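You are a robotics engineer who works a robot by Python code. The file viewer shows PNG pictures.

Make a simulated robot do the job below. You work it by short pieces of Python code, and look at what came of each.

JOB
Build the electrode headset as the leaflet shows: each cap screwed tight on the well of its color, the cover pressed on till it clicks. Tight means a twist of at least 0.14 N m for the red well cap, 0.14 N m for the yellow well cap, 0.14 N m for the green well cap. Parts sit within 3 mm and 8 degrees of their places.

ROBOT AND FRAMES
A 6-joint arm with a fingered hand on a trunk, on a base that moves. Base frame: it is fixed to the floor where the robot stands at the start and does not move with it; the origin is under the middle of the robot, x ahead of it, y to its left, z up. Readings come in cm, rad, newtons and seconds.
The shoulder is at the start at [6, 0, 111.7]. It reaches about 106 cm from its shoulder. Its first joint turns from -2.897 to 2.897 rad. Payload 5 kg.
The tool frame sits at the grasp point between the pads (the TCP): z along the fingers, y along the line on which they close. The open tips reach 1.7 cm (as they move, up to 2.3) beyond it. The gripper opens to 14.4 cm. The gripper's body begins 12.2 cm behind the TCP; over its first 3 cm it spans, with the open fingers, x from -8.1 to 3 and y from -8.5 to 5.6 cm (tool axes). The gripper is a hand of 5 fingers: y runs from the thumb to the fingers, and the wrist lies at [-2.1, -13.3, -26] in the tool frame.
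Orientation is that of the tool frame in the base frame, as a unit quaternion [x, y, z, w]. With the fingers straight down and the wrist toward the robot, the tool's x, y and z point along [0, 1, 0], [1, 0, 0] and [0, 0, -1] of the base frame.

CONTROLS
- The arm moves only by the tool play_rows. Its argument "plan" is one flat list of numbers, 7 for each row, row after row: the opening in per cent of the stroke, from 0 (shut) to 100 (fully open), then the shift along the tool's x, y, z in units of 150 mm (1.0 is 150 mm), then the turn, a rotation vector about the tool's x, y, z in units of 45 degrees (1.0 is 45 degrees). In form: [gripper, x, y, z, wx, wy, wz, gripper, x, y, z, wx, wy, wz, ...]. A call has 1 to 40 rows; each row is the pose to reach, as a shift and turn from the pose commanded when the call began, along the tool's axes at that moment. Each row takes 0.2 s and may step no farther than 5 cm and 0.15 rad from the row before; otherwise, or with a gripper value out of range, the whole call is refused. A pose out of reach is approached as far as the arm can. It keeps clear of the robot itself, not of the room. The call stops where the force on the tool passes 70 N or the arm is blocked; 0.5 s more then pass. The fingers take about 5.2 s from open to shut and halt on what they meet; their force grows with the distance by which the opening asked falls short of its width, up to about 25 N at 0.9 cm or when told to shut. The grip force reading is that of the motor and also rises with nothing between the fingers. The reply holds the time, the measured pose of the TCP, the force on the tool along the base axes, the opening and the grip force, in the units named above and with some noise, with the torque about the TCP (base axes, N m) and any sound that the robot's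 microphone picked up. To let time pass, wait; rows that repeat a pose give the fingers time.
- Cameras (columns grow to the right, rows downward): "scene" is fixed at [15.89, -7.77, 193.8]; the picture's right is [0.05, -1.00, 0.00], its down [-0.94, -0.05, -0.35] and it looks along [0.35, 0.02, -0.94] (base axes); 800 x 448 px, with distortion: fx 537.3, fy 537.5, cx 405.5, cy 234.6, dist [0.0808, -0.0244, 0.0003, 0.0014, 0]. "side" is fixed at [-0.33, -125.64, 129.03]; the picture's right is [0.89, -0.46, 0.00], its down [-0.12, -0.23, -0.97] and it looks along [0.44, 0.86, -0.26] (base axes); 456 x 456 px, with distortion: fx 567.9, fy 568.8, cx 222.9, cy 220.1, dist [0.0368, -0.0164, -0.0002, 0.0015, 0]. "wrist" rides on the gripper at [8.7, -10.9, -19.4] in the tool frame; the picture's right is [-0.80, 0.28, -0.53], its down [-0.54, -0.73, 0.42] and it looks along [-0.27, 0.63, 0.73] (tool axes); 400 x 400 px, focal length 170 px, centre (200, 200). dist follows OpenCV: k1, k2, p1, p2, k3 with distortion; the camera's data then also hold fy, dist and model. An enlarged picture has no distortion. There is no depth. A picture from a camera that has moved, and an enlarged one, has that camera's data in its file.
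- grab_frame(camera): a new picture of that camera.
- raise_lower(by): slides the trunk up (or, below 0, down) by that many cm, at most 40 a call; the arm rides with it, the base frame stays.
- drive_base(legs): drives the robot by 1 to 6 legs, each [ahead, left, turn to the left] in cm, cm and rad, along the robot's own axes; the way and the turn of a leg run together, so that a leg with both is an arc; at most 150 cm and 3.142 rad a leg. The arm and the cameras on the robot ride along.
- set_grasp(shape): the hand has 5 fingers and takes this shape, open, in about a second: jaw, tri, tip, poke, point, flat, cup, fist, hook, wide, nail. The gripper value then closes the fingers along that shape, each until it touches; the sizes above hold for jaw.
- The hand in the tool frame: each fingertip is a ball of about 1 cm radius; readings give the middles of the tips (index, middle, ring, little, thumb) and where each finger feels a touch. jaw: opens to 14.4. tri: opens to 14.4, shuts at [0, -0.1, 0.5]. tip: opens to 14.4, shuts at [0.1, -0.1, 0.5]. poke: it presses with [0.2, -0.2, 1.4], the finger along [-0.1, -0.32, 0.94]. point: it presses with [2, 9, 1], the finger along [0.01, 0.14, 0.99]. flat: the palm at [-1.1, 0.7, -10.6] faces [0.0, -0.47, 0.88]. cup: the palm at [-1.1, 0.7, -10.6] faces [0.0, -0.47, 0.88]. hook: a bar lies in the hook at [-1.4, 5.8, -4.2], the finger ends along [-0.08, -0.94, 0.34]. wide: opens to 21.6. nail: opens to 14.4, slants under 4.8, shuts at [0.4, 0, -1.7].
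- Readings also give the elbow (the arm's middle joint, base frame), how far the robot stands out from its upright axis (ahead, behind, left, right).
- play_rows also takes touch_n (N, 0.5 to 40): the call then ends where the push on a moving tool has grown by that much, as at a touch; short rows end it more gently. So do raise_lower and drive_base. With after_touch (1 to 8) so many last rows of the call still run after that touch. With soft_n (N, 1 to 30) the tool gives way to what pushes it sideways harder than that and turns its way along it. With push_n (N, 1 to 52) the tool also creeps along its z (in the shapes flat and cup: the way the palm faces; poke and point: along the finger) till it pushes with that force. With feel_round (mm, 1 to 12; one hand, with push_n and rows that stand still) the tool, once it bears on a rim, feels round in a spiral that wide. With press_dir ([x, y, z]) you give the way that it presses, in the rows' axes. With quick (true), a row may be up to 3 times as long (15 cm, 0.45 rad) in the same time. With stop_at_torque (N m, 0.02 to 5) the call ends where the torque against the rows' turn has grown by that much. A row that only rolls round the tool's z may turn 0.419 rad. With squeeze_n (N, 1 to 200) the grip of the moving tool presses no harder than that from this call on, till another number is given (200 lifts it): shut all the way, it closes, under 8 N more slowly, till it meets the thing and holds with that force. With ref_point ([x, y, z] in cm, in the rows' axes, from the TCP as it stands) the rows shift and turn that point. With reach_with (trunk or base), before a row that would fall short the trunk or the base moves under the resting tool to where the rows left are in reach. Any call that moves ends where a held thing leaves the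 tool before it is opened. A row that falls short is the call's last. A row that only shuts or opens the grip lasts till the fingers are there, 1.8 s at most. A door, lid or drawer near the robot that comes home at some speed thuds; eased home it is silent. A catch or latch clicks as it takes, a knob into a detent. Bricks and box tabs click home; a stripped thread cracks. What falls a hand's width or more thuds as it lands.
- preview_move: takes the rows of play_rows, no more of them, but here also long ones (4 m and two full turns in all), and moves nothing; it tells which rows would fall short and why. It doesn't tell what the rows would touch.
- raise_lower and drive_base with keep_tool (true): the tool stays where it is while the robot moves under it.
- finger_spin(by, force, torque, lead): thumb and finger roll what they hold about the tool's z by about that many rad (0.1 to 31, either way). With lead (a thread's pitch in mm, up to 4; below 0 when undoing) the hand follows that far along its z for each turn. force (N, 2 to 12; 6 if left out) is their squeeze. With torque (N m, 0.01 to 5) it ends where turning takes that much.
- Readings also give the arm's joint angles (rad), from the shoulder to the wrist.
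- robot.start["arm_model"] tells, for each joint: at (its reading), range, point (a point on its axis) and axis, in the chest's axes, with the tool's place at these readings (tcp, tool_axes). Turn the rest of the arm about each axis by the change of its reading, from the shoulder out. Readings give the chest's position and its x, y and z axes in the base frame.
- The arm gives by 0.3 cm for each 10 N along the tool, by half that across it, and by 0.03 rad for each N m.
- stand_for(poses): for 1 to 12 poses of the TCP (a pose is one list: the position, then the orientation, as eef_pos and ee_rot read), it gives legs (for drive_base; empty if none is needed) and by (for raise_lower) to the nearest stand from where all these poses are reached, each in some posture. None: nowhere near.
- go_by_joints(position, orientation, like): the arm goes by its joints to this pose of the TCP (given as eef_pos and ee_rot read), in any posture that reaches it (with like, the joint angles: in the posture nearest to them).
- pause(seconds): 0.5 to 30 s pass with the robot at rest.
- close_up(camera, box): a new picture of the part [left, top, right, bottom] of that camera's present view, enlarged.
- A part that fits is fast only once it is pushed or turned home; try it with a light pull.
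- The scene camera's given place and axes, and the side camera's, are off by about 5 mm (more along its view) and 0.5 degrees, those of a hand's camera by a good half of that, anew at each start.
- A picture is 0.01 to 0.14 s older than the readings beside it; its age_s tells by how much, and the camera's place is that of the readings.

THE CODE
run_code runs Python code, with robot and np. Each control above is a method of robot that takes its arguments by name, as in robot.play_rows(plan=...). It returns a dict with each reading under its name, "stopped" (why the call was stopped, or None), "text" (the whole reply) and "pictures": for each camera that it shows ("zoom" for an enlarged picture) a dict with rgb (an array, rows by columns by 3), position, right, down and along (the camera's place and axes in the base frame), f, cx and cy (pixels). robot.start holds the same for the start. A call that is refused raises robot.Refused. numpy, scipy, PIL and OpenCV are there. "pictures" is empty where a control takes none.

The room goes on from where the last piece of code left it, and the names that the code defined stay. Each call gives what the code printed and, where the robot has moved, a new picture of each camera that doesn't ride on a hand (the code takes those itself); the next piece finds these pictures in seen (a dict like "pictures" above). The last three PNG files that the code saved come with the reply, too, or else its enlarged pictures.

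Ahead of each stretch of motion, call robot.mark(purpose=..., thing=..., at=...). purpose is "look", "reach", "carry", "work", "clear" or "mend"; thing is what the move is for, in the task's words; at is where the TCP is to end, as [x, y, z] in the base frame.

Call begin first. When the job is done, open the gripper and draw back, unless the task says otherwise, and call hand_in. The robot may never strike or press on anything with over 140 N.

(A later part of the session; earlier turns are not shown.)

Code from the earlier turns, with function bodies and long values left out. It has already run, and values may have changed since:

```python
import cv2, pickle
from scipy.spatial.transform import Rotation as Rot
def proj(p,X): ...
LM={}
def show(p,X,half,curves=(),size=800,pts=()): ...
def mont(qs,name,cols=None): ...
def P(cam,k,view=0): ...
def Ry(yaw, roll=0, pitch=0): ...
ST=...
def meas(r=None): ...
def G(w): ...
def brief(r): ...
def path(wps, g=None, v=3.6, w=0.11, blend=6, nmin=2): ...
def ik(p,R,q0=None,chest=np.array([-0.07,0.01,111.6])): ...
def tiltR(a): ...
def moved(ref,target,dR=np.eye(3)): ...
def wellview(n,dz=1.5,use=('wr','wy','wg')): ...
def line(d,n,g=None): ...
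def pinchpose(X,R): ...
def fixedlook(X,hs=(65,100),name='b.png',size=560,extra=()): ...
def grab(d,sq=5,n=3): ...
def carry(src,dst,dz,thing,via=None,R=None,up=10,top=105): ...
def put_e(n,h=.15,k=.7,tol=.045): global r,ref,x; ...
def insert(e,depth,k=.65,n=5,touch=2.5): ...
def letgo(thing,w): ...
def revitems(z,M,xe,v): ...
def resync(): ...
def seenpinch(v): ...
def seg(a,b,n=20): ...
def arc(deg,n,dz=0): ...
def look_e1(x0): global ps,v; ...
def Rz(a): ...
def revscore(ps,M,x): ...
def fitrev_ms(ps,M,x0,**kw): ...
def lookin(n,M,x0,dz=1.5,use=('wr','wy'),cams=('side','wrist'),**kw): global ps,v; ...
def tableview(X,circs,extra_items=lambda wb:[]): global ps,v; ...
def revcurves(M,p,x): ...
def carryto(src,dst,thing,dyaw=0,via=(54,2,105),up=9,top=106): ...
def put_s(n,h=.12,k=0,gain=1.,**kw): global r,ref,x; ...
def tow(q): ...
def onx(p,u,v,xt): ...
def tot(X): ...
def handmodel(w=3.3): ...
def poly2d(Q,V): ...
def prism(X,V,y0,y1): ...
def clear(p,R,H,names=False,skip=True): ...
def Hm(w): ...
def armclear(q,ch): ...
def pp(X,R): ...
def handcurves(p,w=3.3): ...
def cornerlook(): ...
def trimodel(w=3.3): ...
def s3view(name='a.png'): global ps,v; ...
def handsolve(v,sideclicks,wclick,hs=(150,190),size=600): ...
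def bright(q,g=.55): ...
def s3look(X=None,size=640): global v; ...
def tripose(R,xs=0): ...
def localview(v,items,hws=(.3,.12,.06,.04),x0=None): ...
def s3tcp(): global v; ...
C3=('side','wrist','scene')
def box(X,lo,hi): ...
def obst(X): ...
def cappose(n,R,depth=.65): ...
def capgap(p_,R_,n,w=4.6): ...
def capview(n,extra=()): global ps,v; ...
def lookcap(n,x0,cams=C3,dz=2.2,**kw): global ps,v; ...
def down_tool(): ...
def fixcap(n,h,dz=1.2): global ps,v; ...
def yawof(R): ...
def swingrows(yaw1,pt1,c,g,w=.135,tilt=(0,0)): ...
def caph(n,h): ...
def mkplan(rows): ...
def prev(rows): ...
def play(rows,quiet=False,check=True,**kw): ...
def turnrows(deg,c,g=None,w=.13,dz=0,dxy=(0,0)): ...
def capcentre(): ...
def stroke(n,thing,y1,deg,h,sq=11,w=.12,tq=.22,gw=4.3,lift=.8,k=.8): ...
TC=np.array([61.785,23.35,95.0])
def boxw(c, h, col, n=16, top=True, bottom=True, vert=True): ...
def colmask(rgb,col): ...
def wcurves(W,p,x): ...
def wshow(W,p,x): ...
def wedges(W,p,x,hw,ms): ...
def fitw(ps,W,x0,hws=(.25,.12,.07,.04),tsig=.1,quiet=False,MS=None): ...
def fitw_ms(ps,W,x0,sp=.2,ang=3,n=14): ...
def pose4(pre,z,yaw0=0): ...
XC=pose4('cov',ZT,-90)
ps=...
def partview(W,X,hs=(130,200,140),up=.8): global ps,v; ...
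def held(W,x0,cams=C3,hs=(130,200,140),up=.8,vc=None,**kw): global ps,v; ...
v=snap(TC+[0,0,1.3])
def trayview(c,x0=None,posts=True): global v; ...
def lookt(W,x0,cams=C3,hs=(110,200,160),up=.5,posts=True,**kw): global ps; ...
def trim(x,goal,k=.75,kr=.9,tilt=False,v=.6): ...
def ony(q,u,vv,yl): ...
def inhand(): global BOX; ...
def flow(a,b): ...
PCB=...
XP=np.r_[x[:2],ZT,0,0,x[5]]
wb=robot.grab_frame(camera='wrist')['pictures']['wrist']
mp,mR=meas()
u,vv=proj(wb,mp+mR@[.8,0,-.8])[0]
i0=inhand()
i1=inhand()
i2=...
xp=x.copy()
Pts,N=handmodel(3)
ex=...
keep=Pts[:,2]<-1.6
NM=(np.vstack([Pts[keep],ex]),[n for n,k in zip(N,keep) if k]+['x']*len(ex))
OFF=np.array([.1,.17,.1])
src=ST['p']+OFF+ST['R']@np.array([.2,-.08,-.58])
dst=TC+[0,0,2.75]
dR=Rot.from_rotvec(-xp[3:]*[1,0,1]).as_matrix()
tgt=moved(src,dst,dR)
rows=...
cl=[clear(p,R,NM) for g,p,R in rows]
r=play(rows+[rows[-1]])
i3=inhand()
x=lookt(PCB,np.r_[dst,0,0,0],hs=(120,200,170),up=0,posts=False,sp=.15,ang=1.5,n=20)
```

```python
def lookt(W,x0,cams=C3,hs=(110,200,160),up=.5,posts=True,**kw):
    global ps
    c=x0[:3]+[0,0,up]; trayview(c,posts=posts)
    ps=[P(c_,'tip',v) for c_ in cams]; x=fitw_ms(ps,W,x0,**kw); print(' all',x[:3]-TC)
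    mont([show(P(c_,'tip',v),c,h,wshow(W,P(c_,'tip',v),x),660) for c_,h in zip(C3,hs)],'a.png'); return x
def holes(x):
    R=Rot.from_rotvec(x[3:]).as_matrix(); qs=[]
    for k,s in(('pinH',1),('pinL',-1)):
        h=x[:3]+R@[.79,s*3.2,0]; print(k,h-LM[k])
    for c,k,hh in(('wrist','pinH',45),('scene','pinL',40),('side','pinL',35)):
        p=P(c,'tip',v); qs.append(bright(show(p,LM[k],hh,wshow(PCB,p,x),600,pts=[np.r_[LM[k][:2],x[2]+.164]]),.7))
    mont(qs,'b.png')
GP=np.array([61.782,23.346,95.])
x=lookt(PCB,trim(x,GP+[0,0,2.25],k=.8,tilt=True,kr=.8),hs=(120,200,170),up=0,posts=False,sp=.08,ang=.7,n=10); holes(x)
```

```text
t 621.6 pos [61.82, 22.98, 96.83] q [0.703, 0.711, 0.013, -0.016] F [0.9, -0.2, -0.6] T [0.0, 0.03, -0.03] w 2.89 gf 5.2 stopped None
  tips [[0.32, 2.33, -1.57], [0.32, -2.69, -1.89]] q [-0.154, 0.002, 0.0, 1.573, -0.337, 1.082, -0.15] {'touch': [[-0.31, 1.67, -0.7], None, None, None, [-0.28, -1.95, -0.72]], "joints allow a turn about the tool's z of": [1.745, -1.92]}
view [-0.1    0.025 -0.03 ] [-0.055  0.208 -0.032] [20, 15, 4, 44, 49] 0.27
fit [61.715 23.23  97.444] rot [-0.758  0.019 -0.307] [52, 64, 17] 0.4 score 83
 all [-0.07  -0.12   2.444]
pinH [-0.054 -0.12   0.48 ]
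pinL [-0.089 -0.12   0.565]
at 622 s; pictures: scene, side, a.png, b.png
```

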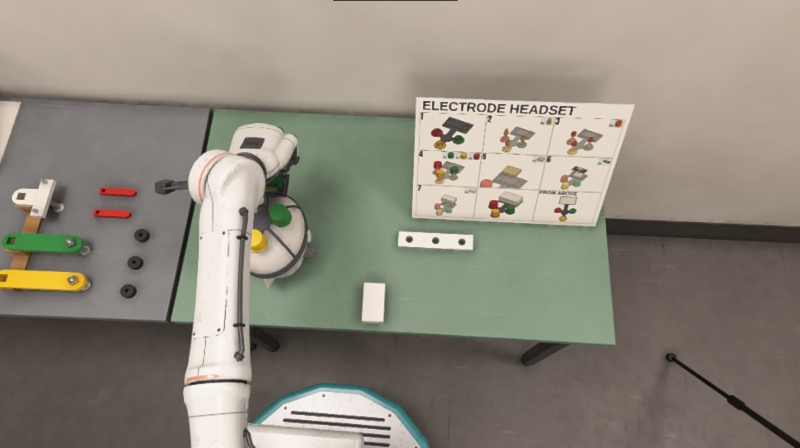

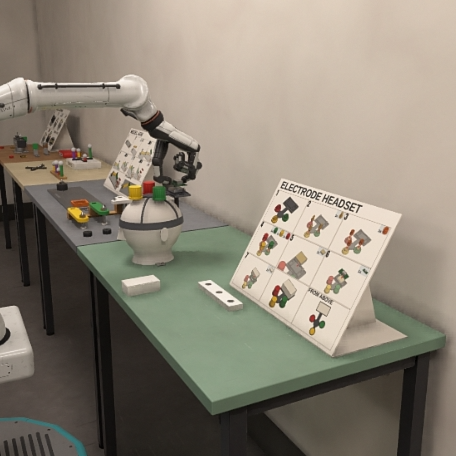

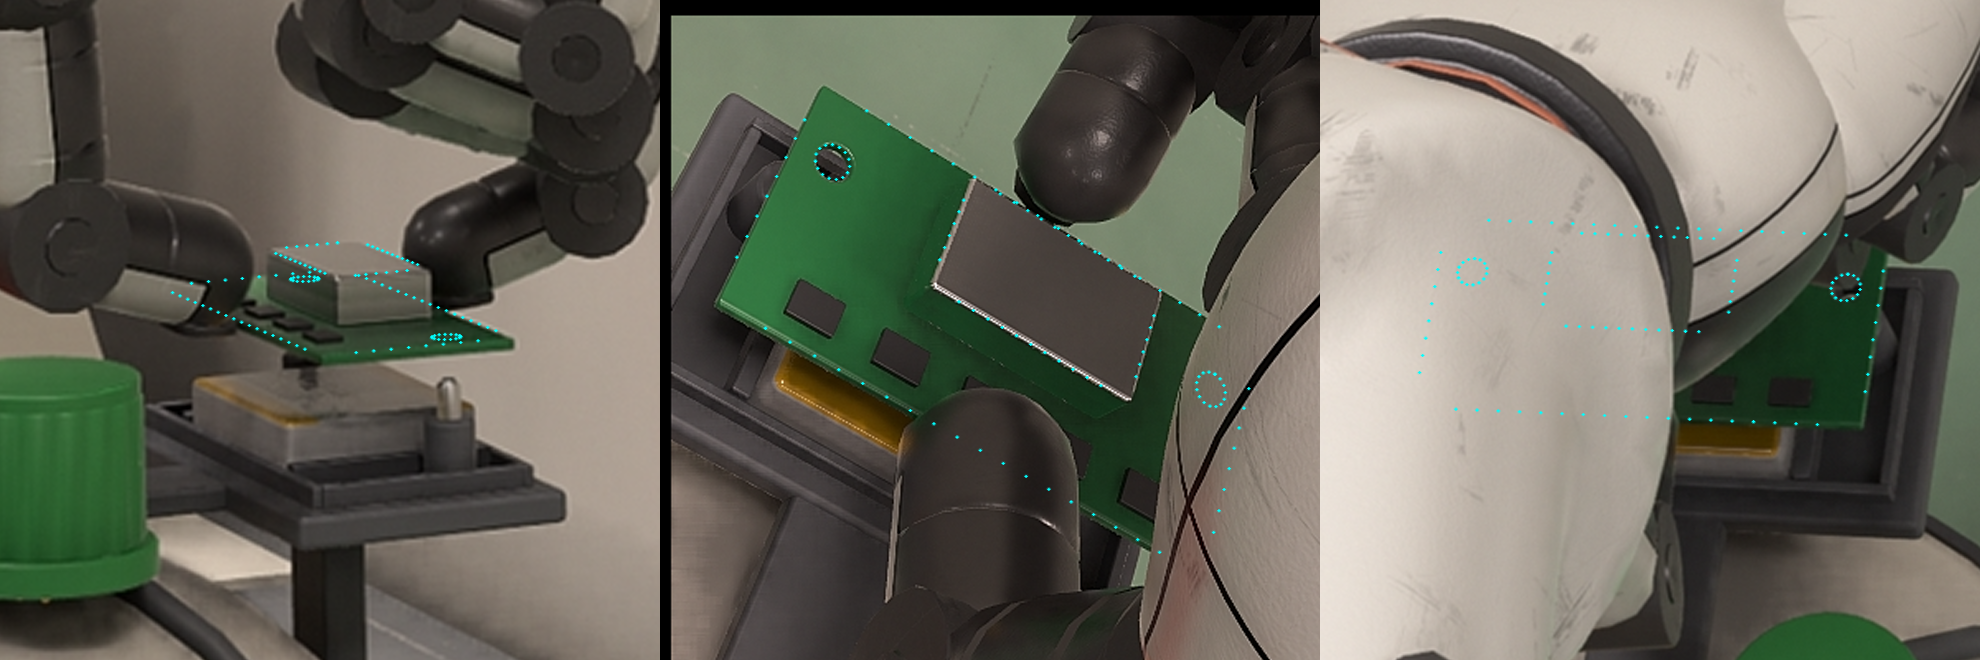

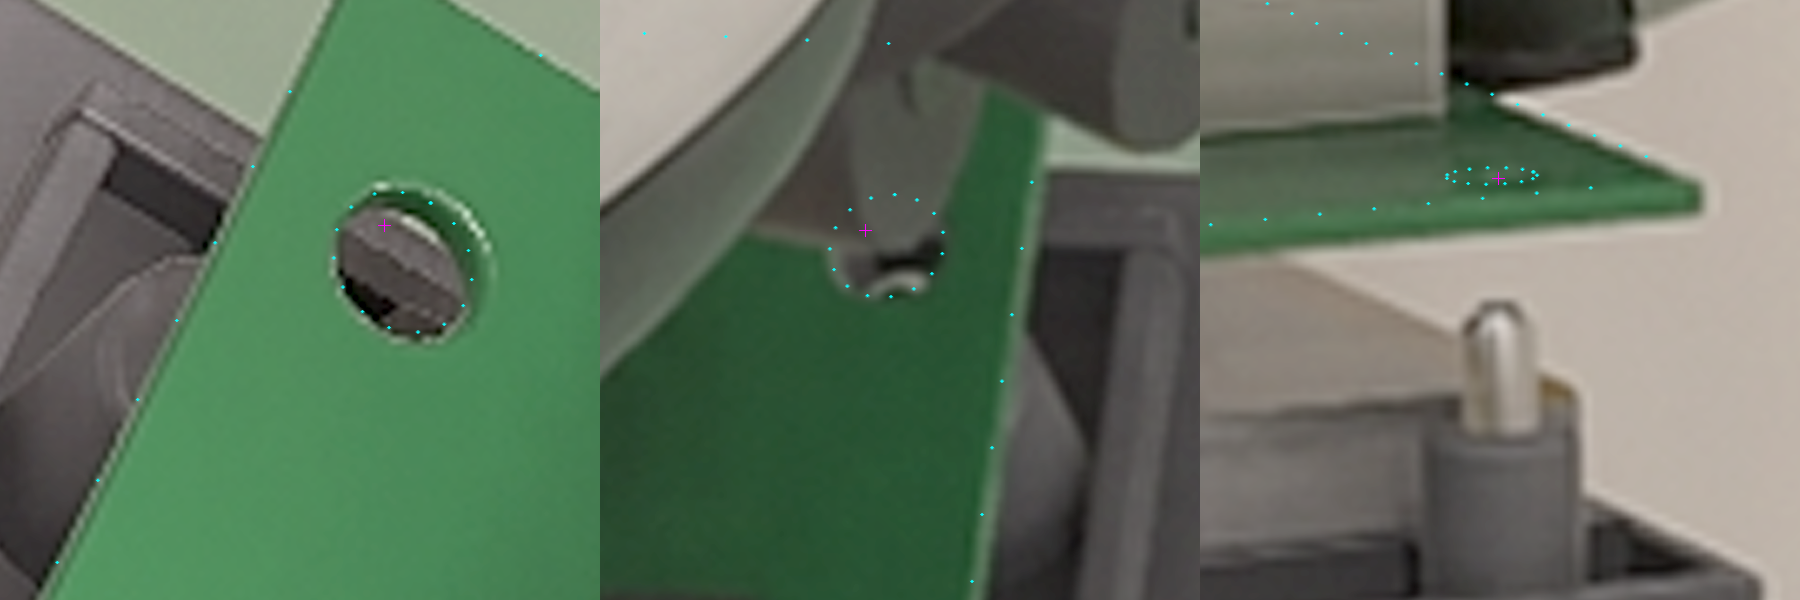

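```python
x=lookt(PCB,trim(x,GP+[0,0,2.08],k=.9,kr=0),hs=(120,200,170),up=0,posts=False,sp=.08,ang=.7,n=10); holes(x)
```

```text
t 622.5 pos [62.1, 23.0, 96.54] q [0.703, 0.711, 0.012, -0.015] F [0.6, -0.4, -0.7] T [0.02, 0.02, 0.0] w 2.89 gf 5.0 stopped None
  tips [[0.32, 2.33, -1.57], [0.32, -2.69, -1.89]] q [-0.157, 0.002, 0.0, 1.58, -0.337, 1.073, -0.143] {'touch': [[-0.29, 1.75, -0.72], None, None, None, [-0.32, -1.82, -0.74]], "joints allow a turn about the tool's z of": [1.745, -1.92]}
view [-0.15   0.027 -0.102] [0.045 0.277 0.026] [20, 14, 6, 46, 50] 0.26
fit [61.773 23.4   97.115] rot [-0.381 -0.284  0.077] [50, 60, 16] 0.38 score 81
 all [-0.012  0.05   2.115]
pinH [-0.017  0.055  0.176]
pinL [-0.009  0.055  0.219]
at 623 s; pictures: scene, side, a.png, b.png
```

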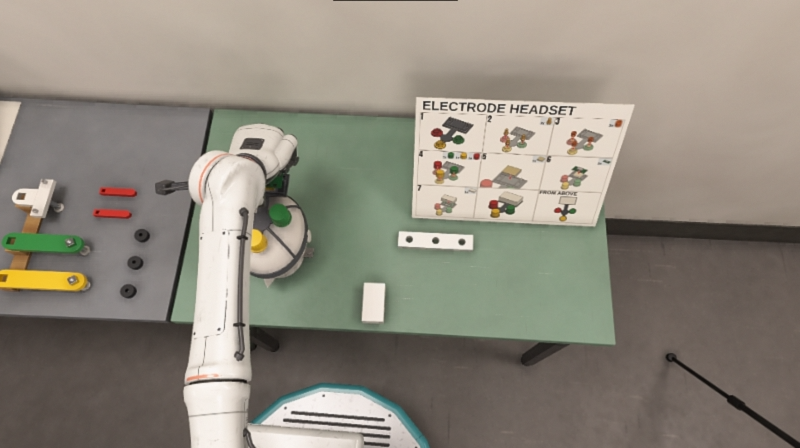

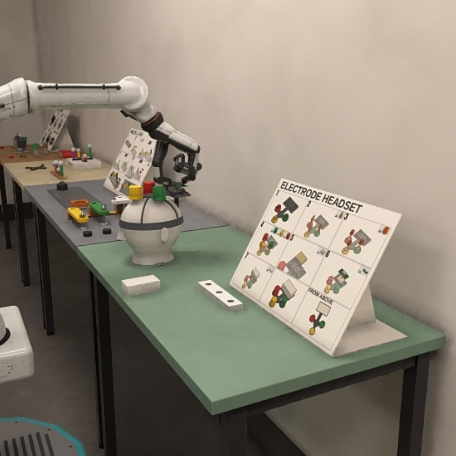

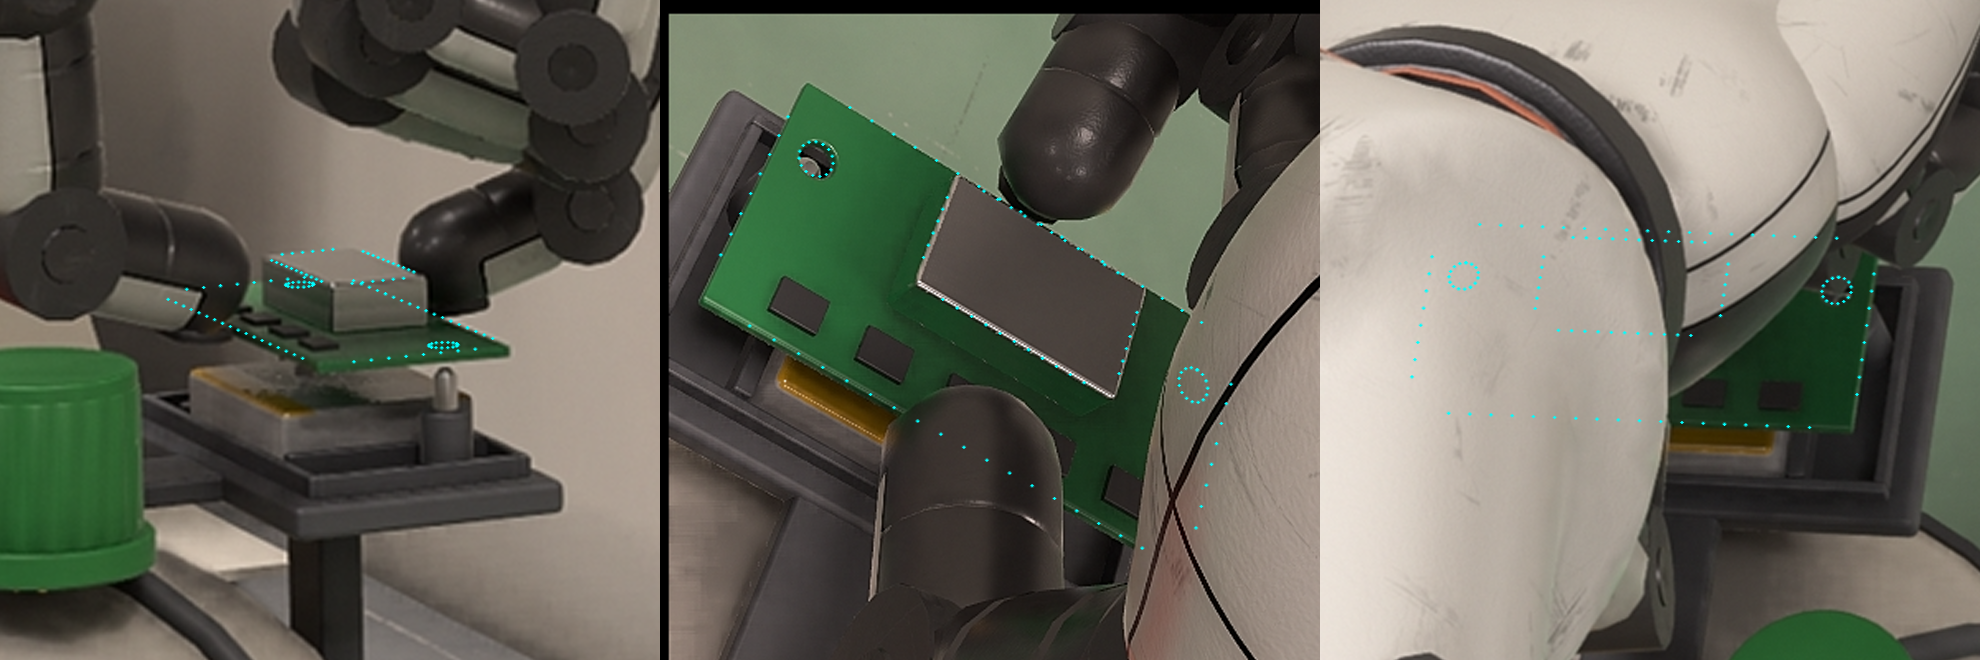

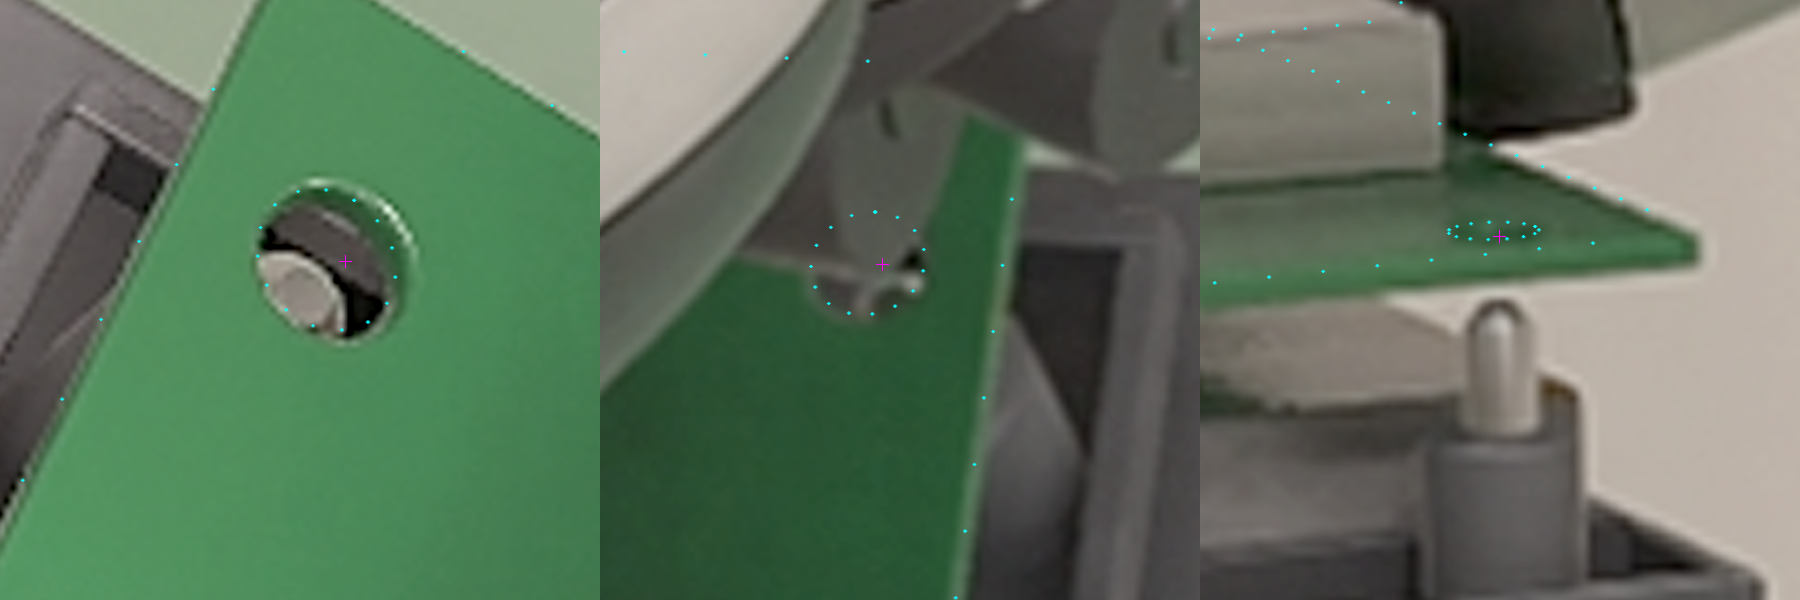

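```python
r=insert(np.array([0,.04,0]),.5,k=.4,n=4,touch=1.8)
x=lookt(PCB,np.r_[GP+[0,0,1.65],0,0,0],hs=(120,200,170),up=0,posts=False,sp=.08,ang=1.5,n=10); holes(x)
```

```text
t 624.1 pos [61.93, 23.38, 96.2] q [0.703, 0.711, 0.012, -0.015] F [0.6, -1.7, -0.3] T [0.0, -0.04, 0.0] w 2.89 gf 4.9 stopped stopped in row 5: the force on the tool changed by as much as was asked; the commanded pose now lies on the row's line, as far along as the tool got
  tips [[0.32, 2.33, -1.57], [0.32, -2.69, -1.89]] q [-0.161, 0.0, 0.0, 1.59, -0.337, 1.063, -0.134] {'touch': [[-0.29, 1.69, -0.72], None, None, None, [-0.33, -1.94, -0.72]], "joints allow a turn about the tool's z of": [1.745, -1.92], 'stopped in row 5': "the force on the tool changed by as much as was asked; the commanded pose now lies on the row's line, as far along as the tool got"}
view [ 0.031 -0.072  0.195] [-0.27   0.069 -0.019] [20, 3, 20, 46, 50] 0.23
fit [61.712 23.419 96.746] rot [-8.054 -0.522 -1.084] [39, 64, 15] 0.37 score 72
 all [-0.073  0.069  1.746]
pinH [-0.013  0.027 -0.615]
pinL [-0.138  0.091  0.281]
at 624 s; pictures: scene, side, a.png, b.png
```

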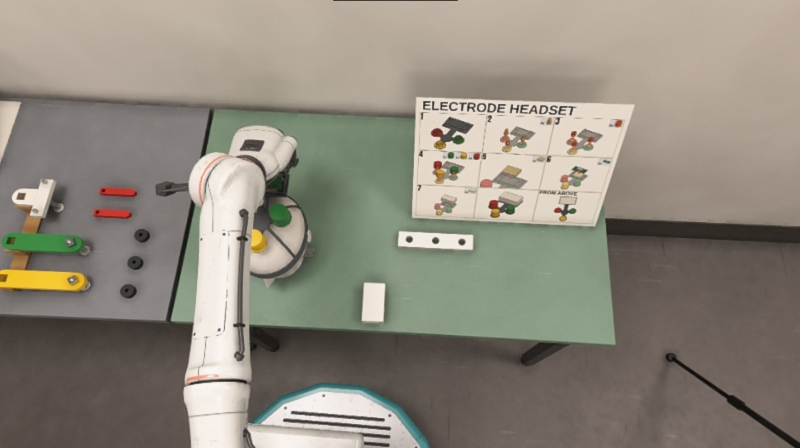

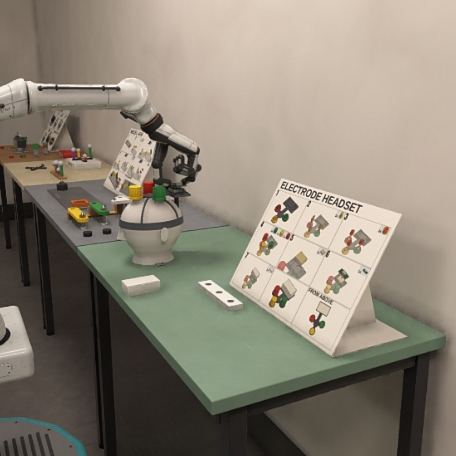

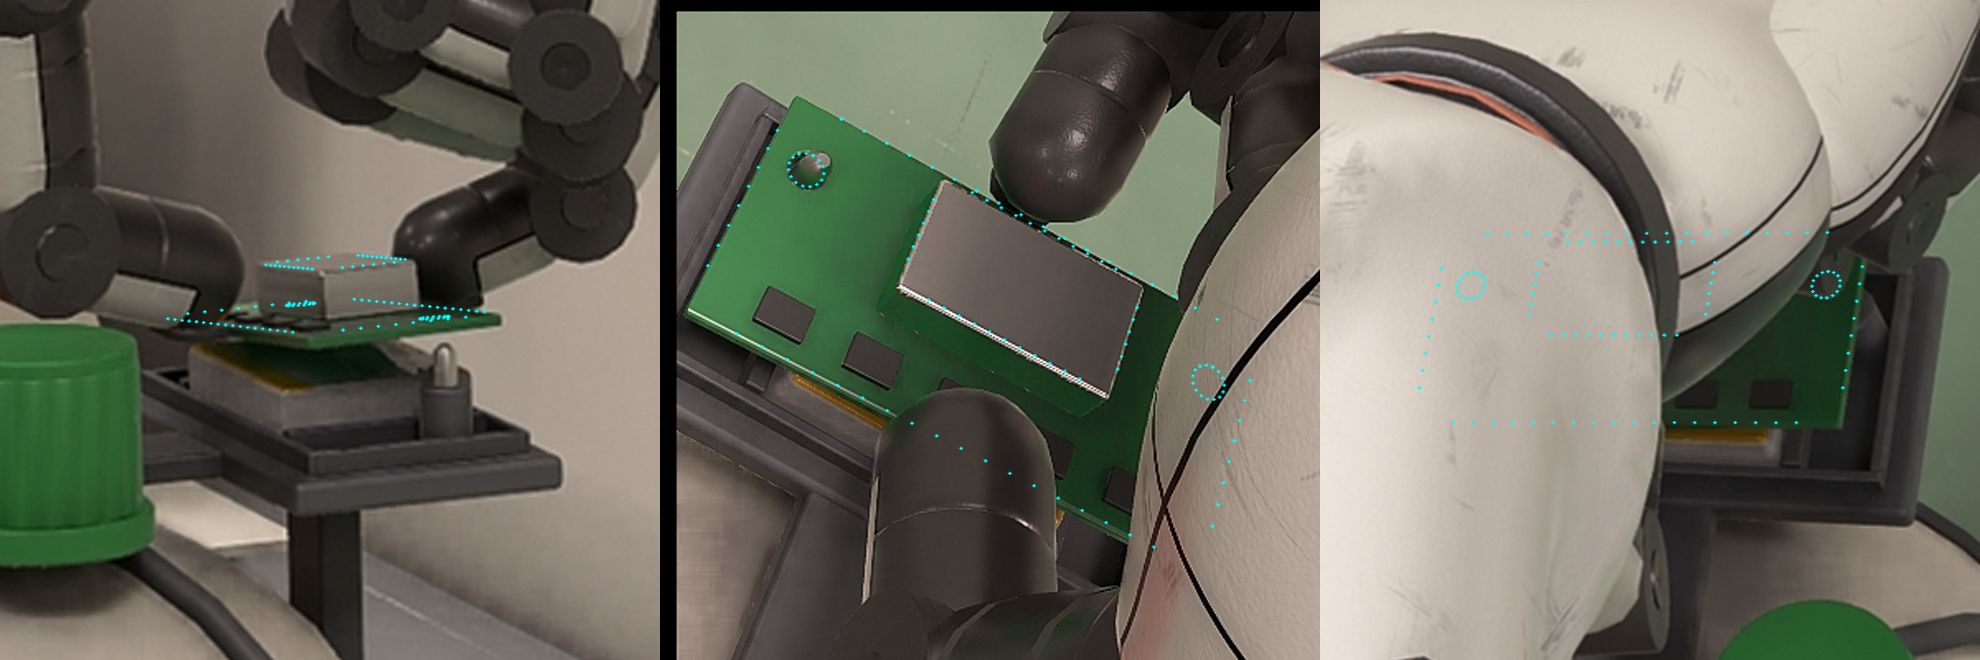

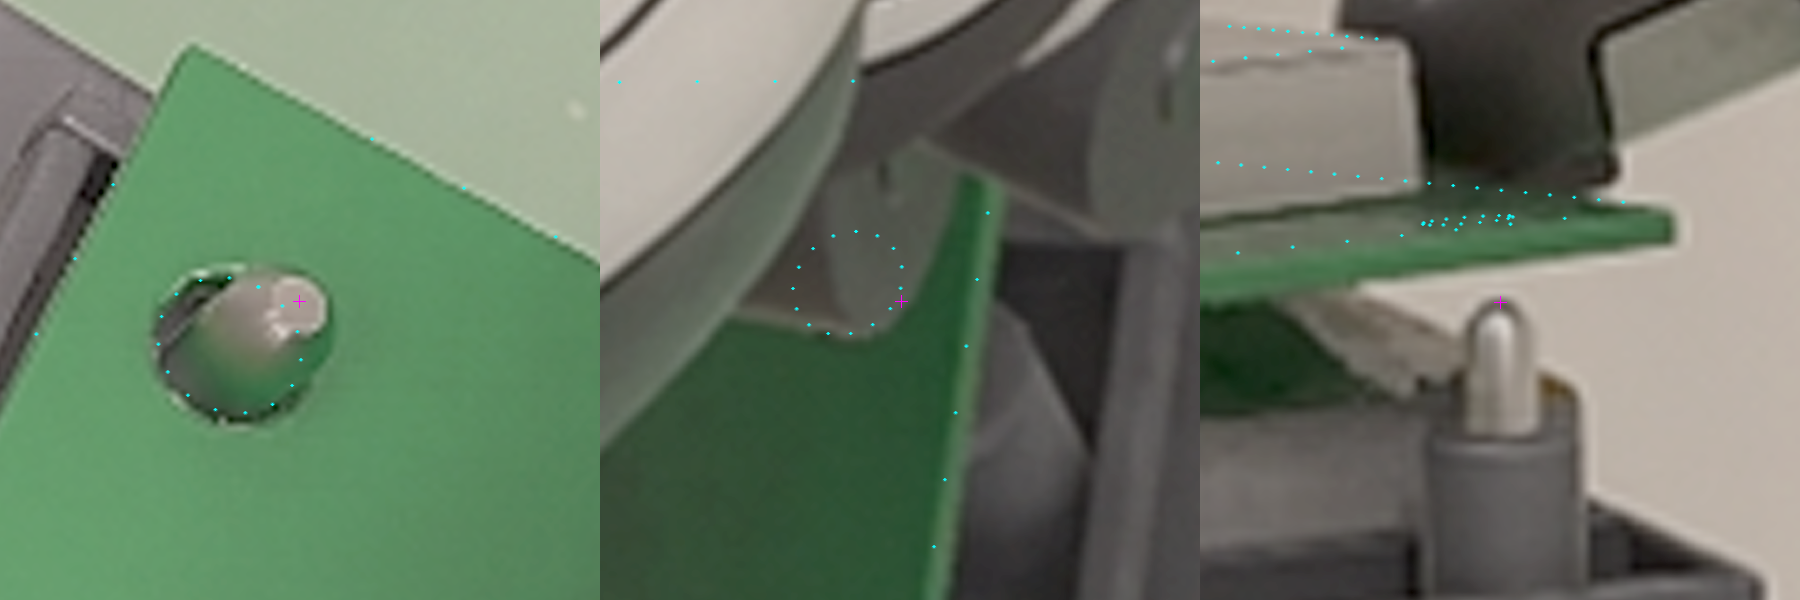

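```python
robot.mark(purpose='mend',thing='board',at=list(ST['p']+[.06,-.1,-.55]))
tgt=moved(x[:3],x[:3]+[.06,-.1,-.1],Rz(.8))
r=play(path([tgt],v=.3,w=.02,nmin=3)); 
x=lookt(PCB,np.r_[GP+[0,0,1.65],np.radians([-8,-.5,0])],hs=(120,200,170),up=0,posts=False,sp=.08,ang=1.5,n=10); holes(x)
```

```text
t 625.0 pos [61.97, 23.02, 95.98] q [0.699, 0.715, 0.013, -0.015] F [-0.6, 1.3, -0.7] T [0.02, -0.02, 0.0] w 2.89 gf 5.1 stopped None
  tips [[0.32, 2.33, -1.57], [0.32, -2.69, -1.89]] q [-0.154, 0.003, 0.0, 1.59, -0.325, 1.061, -0.154] {'touch': [[-0.25, 1.74, -0.7], None, None, None, [-0.33, -1.9, -0.71]], "joints allow a turn about the tool's z of": [1.745, -1.92]}
view [ 0.066 -0.192  0.046] [-0.399 -0.008 -0.022] [20, 3, 20, 45, 49] 0.28
fit [61.716 23.311 96.692] rot [-4.239 -1.477 -0.104] [50, 50, 20] 0.25 score 87
 all [-0.069 -0.039  1.692]
pinH [-0.062 -0.045 -0.445]
pinL [-0.08  -0.027  0.027]
at 625 s; pictures: scene, side, a.png, b.png
```

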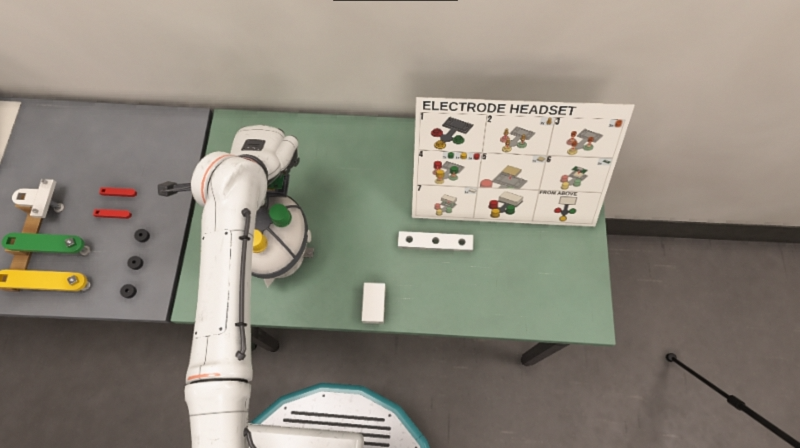

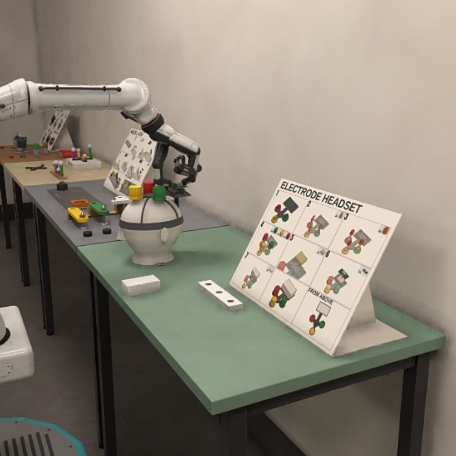

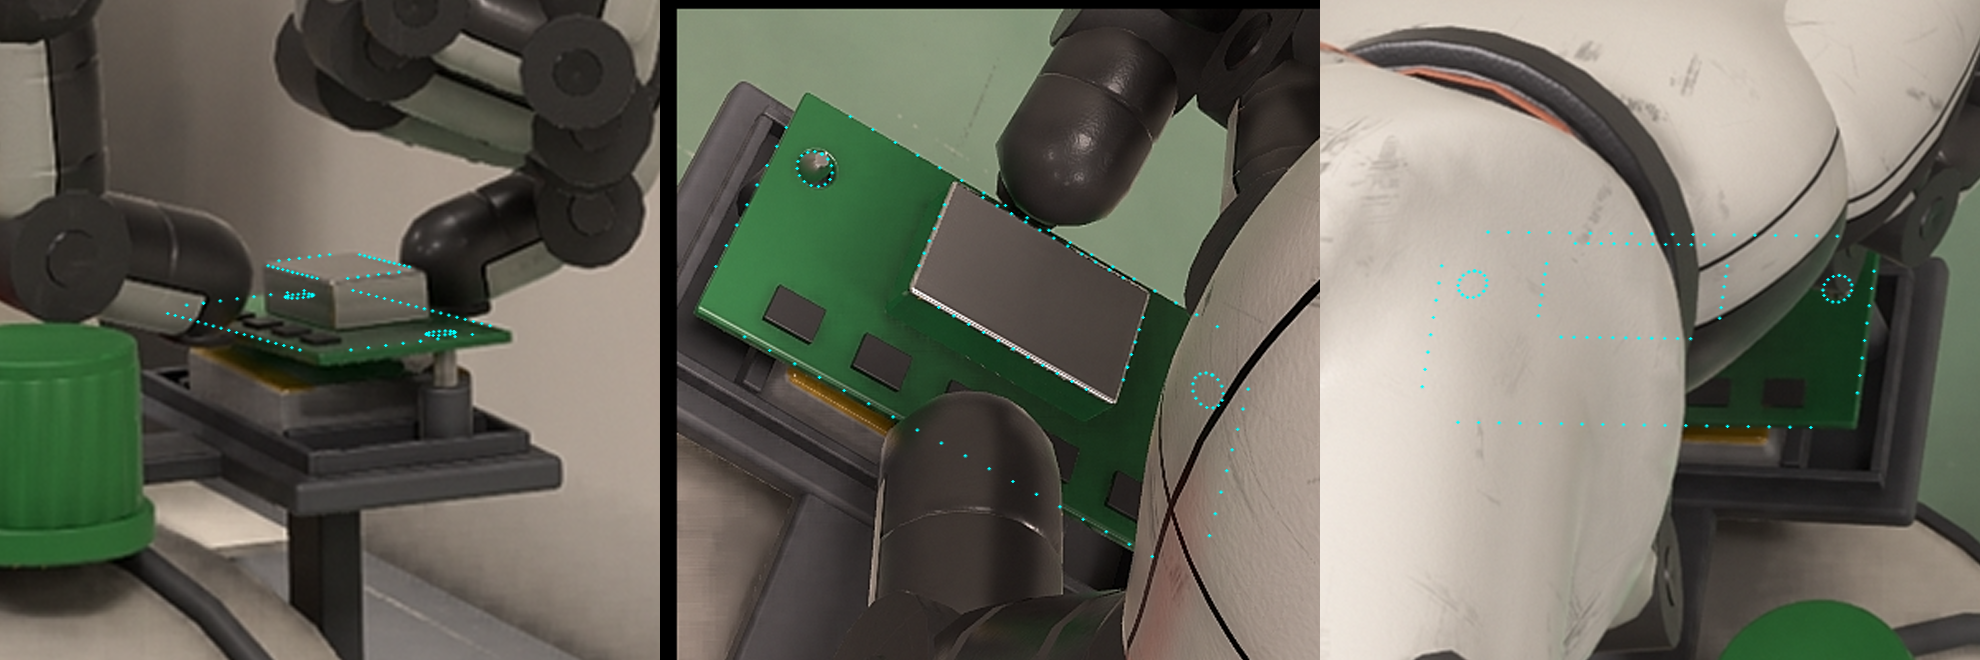

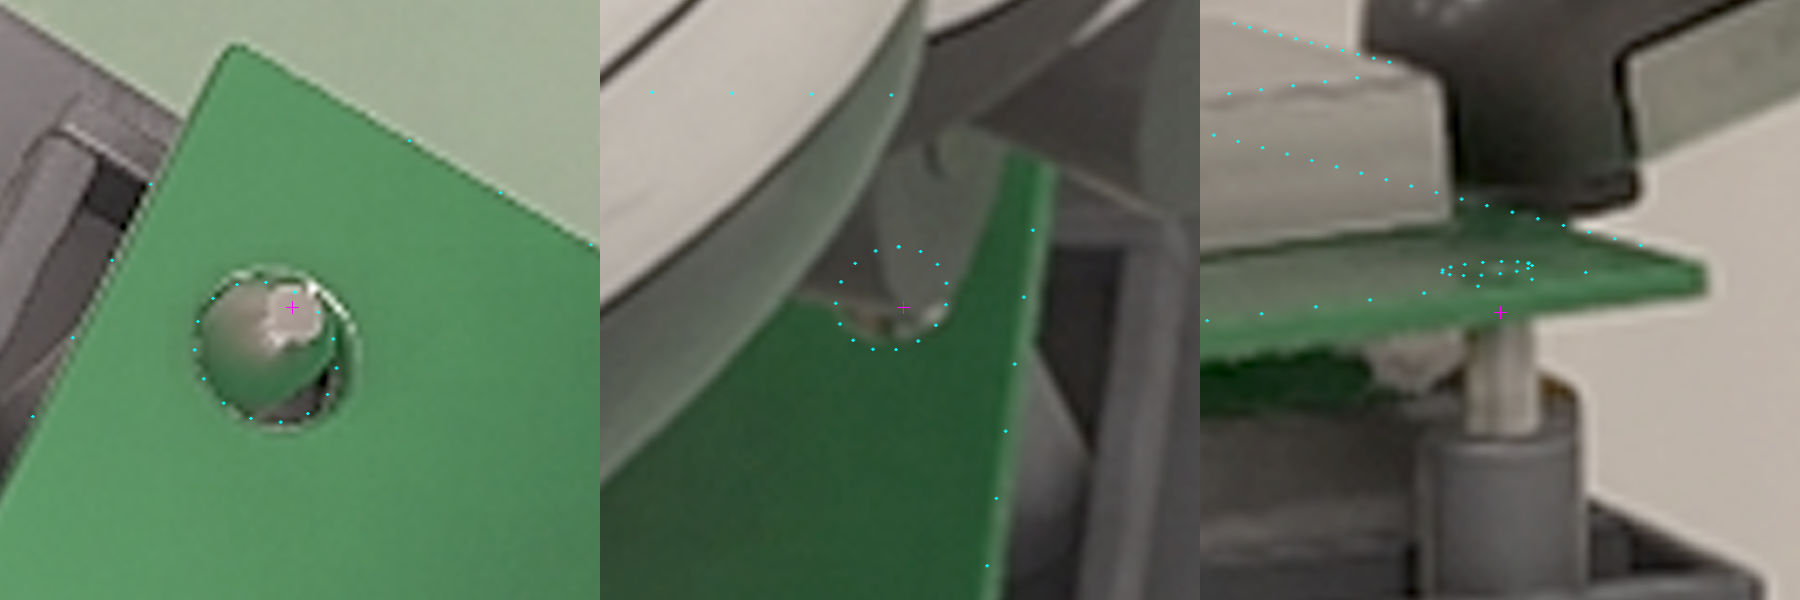

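```python
robot.mark(purpose='carry',thing='board',at=list(ST['p']+[0,0,-.5]))
r=insert(np.array([-.04,-.02,0]),.48,k=1,n=5,touch=3.0)
x=lookt(PCB,np.r_[GP+[0,0,1.22],np.radians([-1,-.5,0])],hs=(120,200,170),up=0,posts=False,sp=.08,ang=1.5,n=10); holes(x)
```

```text
t 626.7 pos [62.08, 22.99, 95.58] q [0.699, 0.715, 0.012, -0.014] F [-0.1, 1.3, 0.9] T [-0.03, -0.02, 0.0] w 2.88 gf 5.1 stopped None
  tips [[0.32, 2.33, -1.57], [0.32, -2.69, -1.89]] q [-0.152, 0.002, 0.0, 1.6, -0.319, 1.047, -0.15] {'touch': [[-0.28, 1.7, -0.8], None, None, None, [-0.35, -1.86, -0.71]], "joints allow a turn about the tool's z of": [1.745, -1.92]}
view [-0.12  -0.072  0.127] [-0.458 -0.156 -0.01 ] [20, 2, 20, 45, 49] 0.23
fit [61.727 23.3   96.261] rot [-0.665 -1.48   0.355] [44, 47, 14] 0.31 score 71
 all [-0.058 -0.05   1.261]
pinH [-0.078 -0.041 -0.677]
pinL [-0.04  -0.04  -0.602]
at 627 s; pictures: scene, side, a.png, b.png
```

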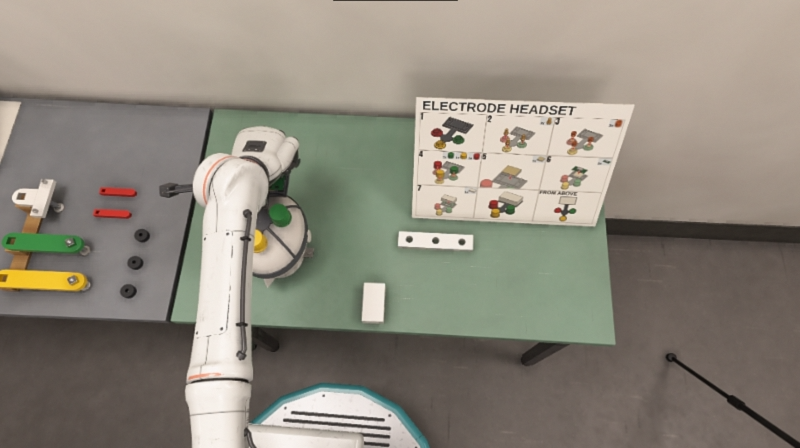

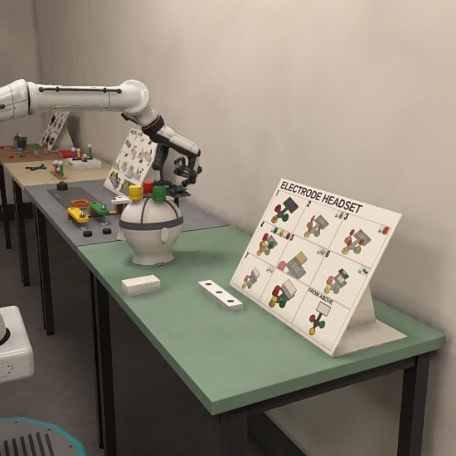

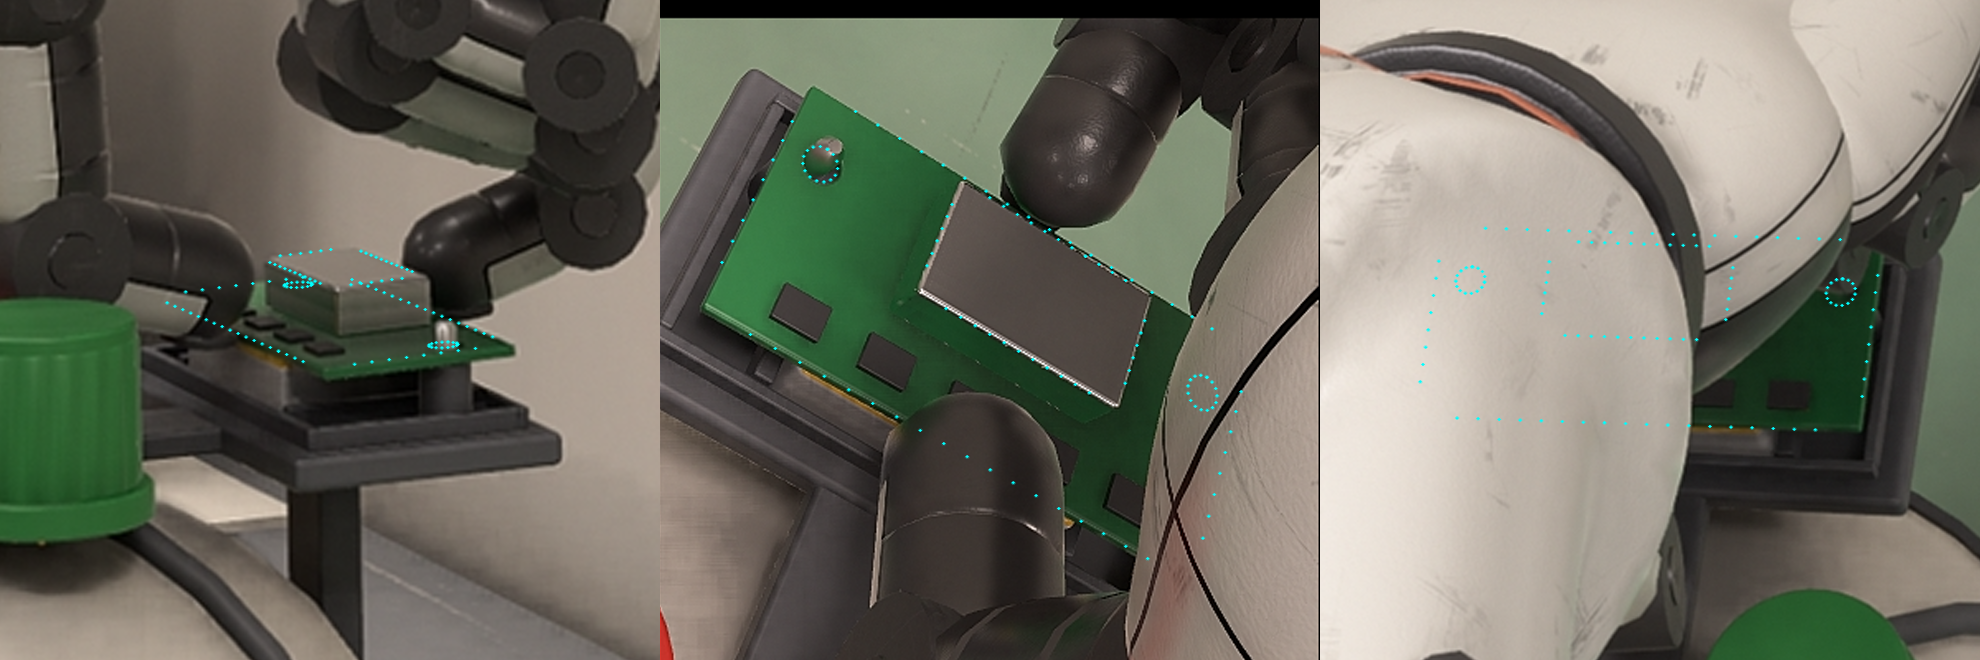

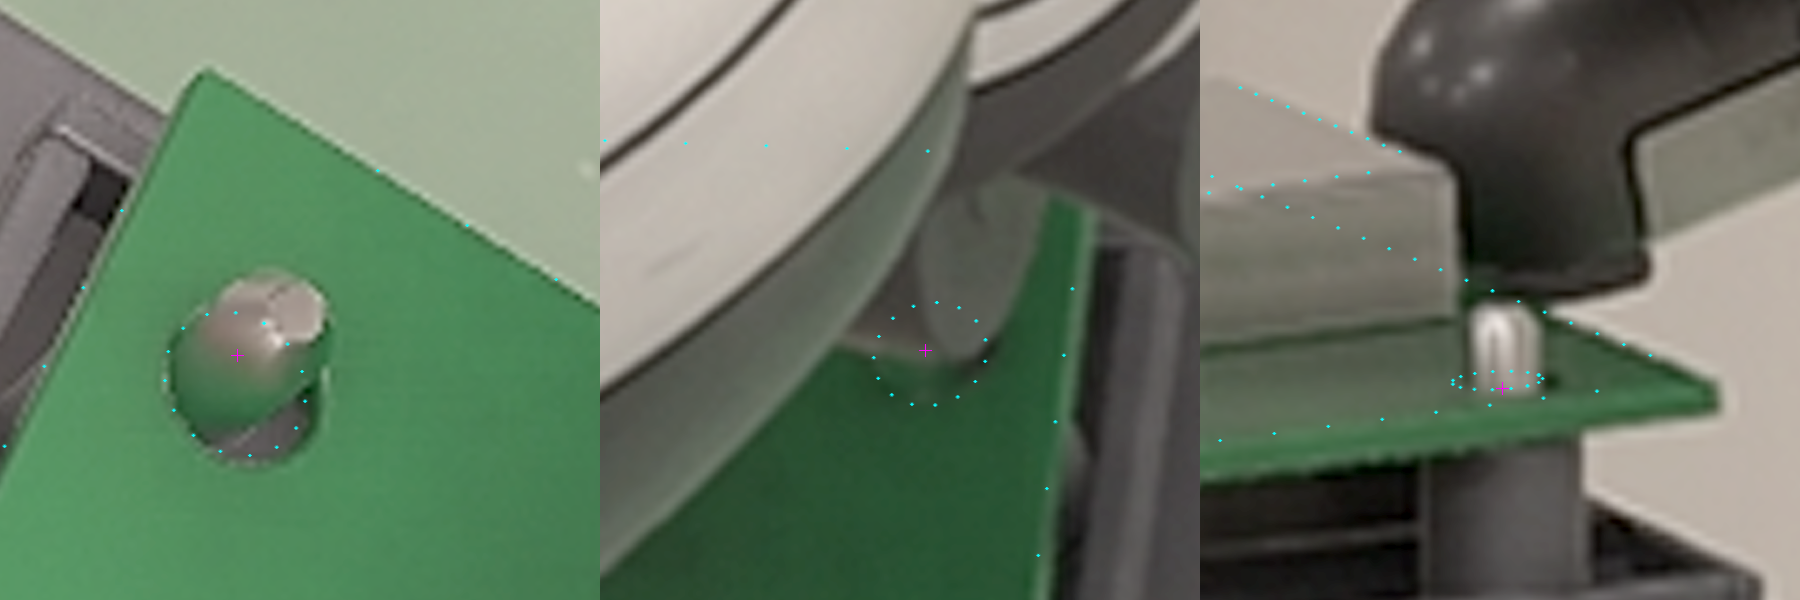

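```python
letgo('board',4.3)
r=play(path([(ST['p']+[0,0,7],ST['R'])],v=2.5),quiet=True)
r=robot.set_grasp(shape='tri'); ST['r']=r; ST['g']=100; brief(r)
x=lookt(PCB,np.r_[GP+[0,0,1.17],0,0,0],cams=('side','scene','wrist'),hs=(120,200,170),up=0,posts=False,sp=.08,ang=1,n=8)
resync()
for yw in(-89,91):
    R_=Ry(yw); TP=XC[:3]+[0,0,2.66-.9]-R_@np.array([0,-.1,.5])
    rows=path([(np.array([46,4,101.]),Ry(yw*.7)),(TP+[0,0,10],R_),(TP-[0,.1,0]+[0,0,1.1],R_)],g=G(6.2),blend=8)
    print(yw,len(rows)); prev(rows); print([clear(p,R,trimodel(7)) for g,p,R in rows],clear(TP,R_,trimodel(6.2),True))
    q=None
    for g,p,R in rows[::3]+[rows[-1]]: q,e_=ik(Rz(1.55)@(p-[-2.1,14.05,0]),Rz(1.55)@R,q,np.array([0,0,83.7])); print('  ',q.round(2),round(e_,2))
```

```text
t 630.6 pos [61.94, 23.1, 102.64] q [0.699, 0.715, 0.012, -0.014] F [0.0, -0.2, 0.6] T [-0.03, 0.0, 0.01] w 13.57 gf 0.0 stopped None
  tips [[0.98, 7.92, 0.5], [0.12, -8.19, 0.29]] q [-0.154, 0.031, 0.0, 1.396, -0.386, 1.262, -0.225] {}
view [-0.021 -0.074 -0.084] [0.01  0.148 0.012] [20, 20, 3, 35, 50] 0.18
fit [61.794 23.267 96.215] rot [ 0.164 -1.435  0.712] [39, 72, 86] 0.26 score 135
 all [ 0.009 -0.083  1.215]
-89 21
every row is in reach
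fingertips at the last pose, as now bent (base frame): [[44.1, -6.9, 78.7], [41.7, -6.7, 78.7], [39.2, 2.0, 87.1], [37.6, 2.2, 88.0], [42.6, 9.3, 78.9]]
[2.75, 2.68, 2.56, 2.41, 2.26, 2.1, 2.12, 2.71, 3.7, 5.04, 6.34, 7.27, 7.64, 7.97, 8.09, 8.37, 7.26, 4.73, 3.11, 2.37, 2.18] {'wall': (37.91, 'cam'), 'leaf': (18.34, 'idx'), 'wedge': (21.48, 'idx'), 'foot': (9.0, 'thumb'), 'table': (3.95, 'thumb'), 'tray': (1.84, 'cam'), 'head': (4.64, 'cam')}
   [-0.15  0.02  0.    1.41 -0.4   1.26 -0.2 ] 0.0
   [-0.15 -0.09  0.    1.53 -0.57  1.28  0.04] 0.0
   [-0.13 -0.19  0.    1.65 -0.79  1.39  0.33] 0.0
   [-0.1  -0.26  0.    1.72 -0.98  1.55  0.53] 0.0
   [-0.06 -0.29  0.    1.83 -1.11  1.66  0.77] 0.0
   [-0.05 -0.26  0.    2.   -1.16  1.67  1.12] 0.0
   [-0.04 -0.2   0.    2.16 -1.12  1.5   1.37] 0.0
   [-0.04 -0.18  0.    2.19 -1.11  1.45  1.43] 0.0
91 21
every row is in reach
fingertips at the last pose, as now bent (base frame): [[41.4, 9.4, 78.7], [43.8, 9.2, 78.7], [46.3, 0.4, 87.1], [47.9, 0.2, 88.0], [42.9, -6.9, 78.9]]
[2.75, 2.67, 2.54, 2.37, 2.4, 2.32, 2.17, 2.48, 3.38, 4.61, 5.49, 5.97, 6.4, 5.96, 6.07, 6.65, 7.05, 6.63, 6.54, 5.57, 5.05] {'wall': (39.98, 'wrist'), 'leaf': (17.67, 'little'), 'wedge': (22.44, 'little'), 'foot': (9.0, 'thumb'), 'table': (3.95, 'thumb'), 'tray': (11.56, 'mid'), 'head': (6.97, 'mid')}
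   [-0.14  0.02  0.    1.41 -0.36  1.25 -0.26] 0.0
   [ 0.01 -0.06  0.    1.5  -0.12  1.28 -0.71] 0.0
   [ 0.23 -0.08  0.    1.54  0.07  1.51 -1.34] 0.0
   [ 0.42 -0.04  0.    1.51  0.05  1.85 -1.92] 0.0
   [ 0.52  0.02  0.    1.54 -0.08  2.11 -2.44] 0.0
   [ 0.53  0.08  0.    1.66 -0.18  2.15 -2.83] 0.0
   [ 0.54  0.14  0.    1.8  -0.1   1.94 -2.88] 0.0
   [ 0.54  0.15  0.    1.83 -0.08  1.89 -2.87] 0.0
at 631 s; pictures: scene, side, b.png, a.png
```

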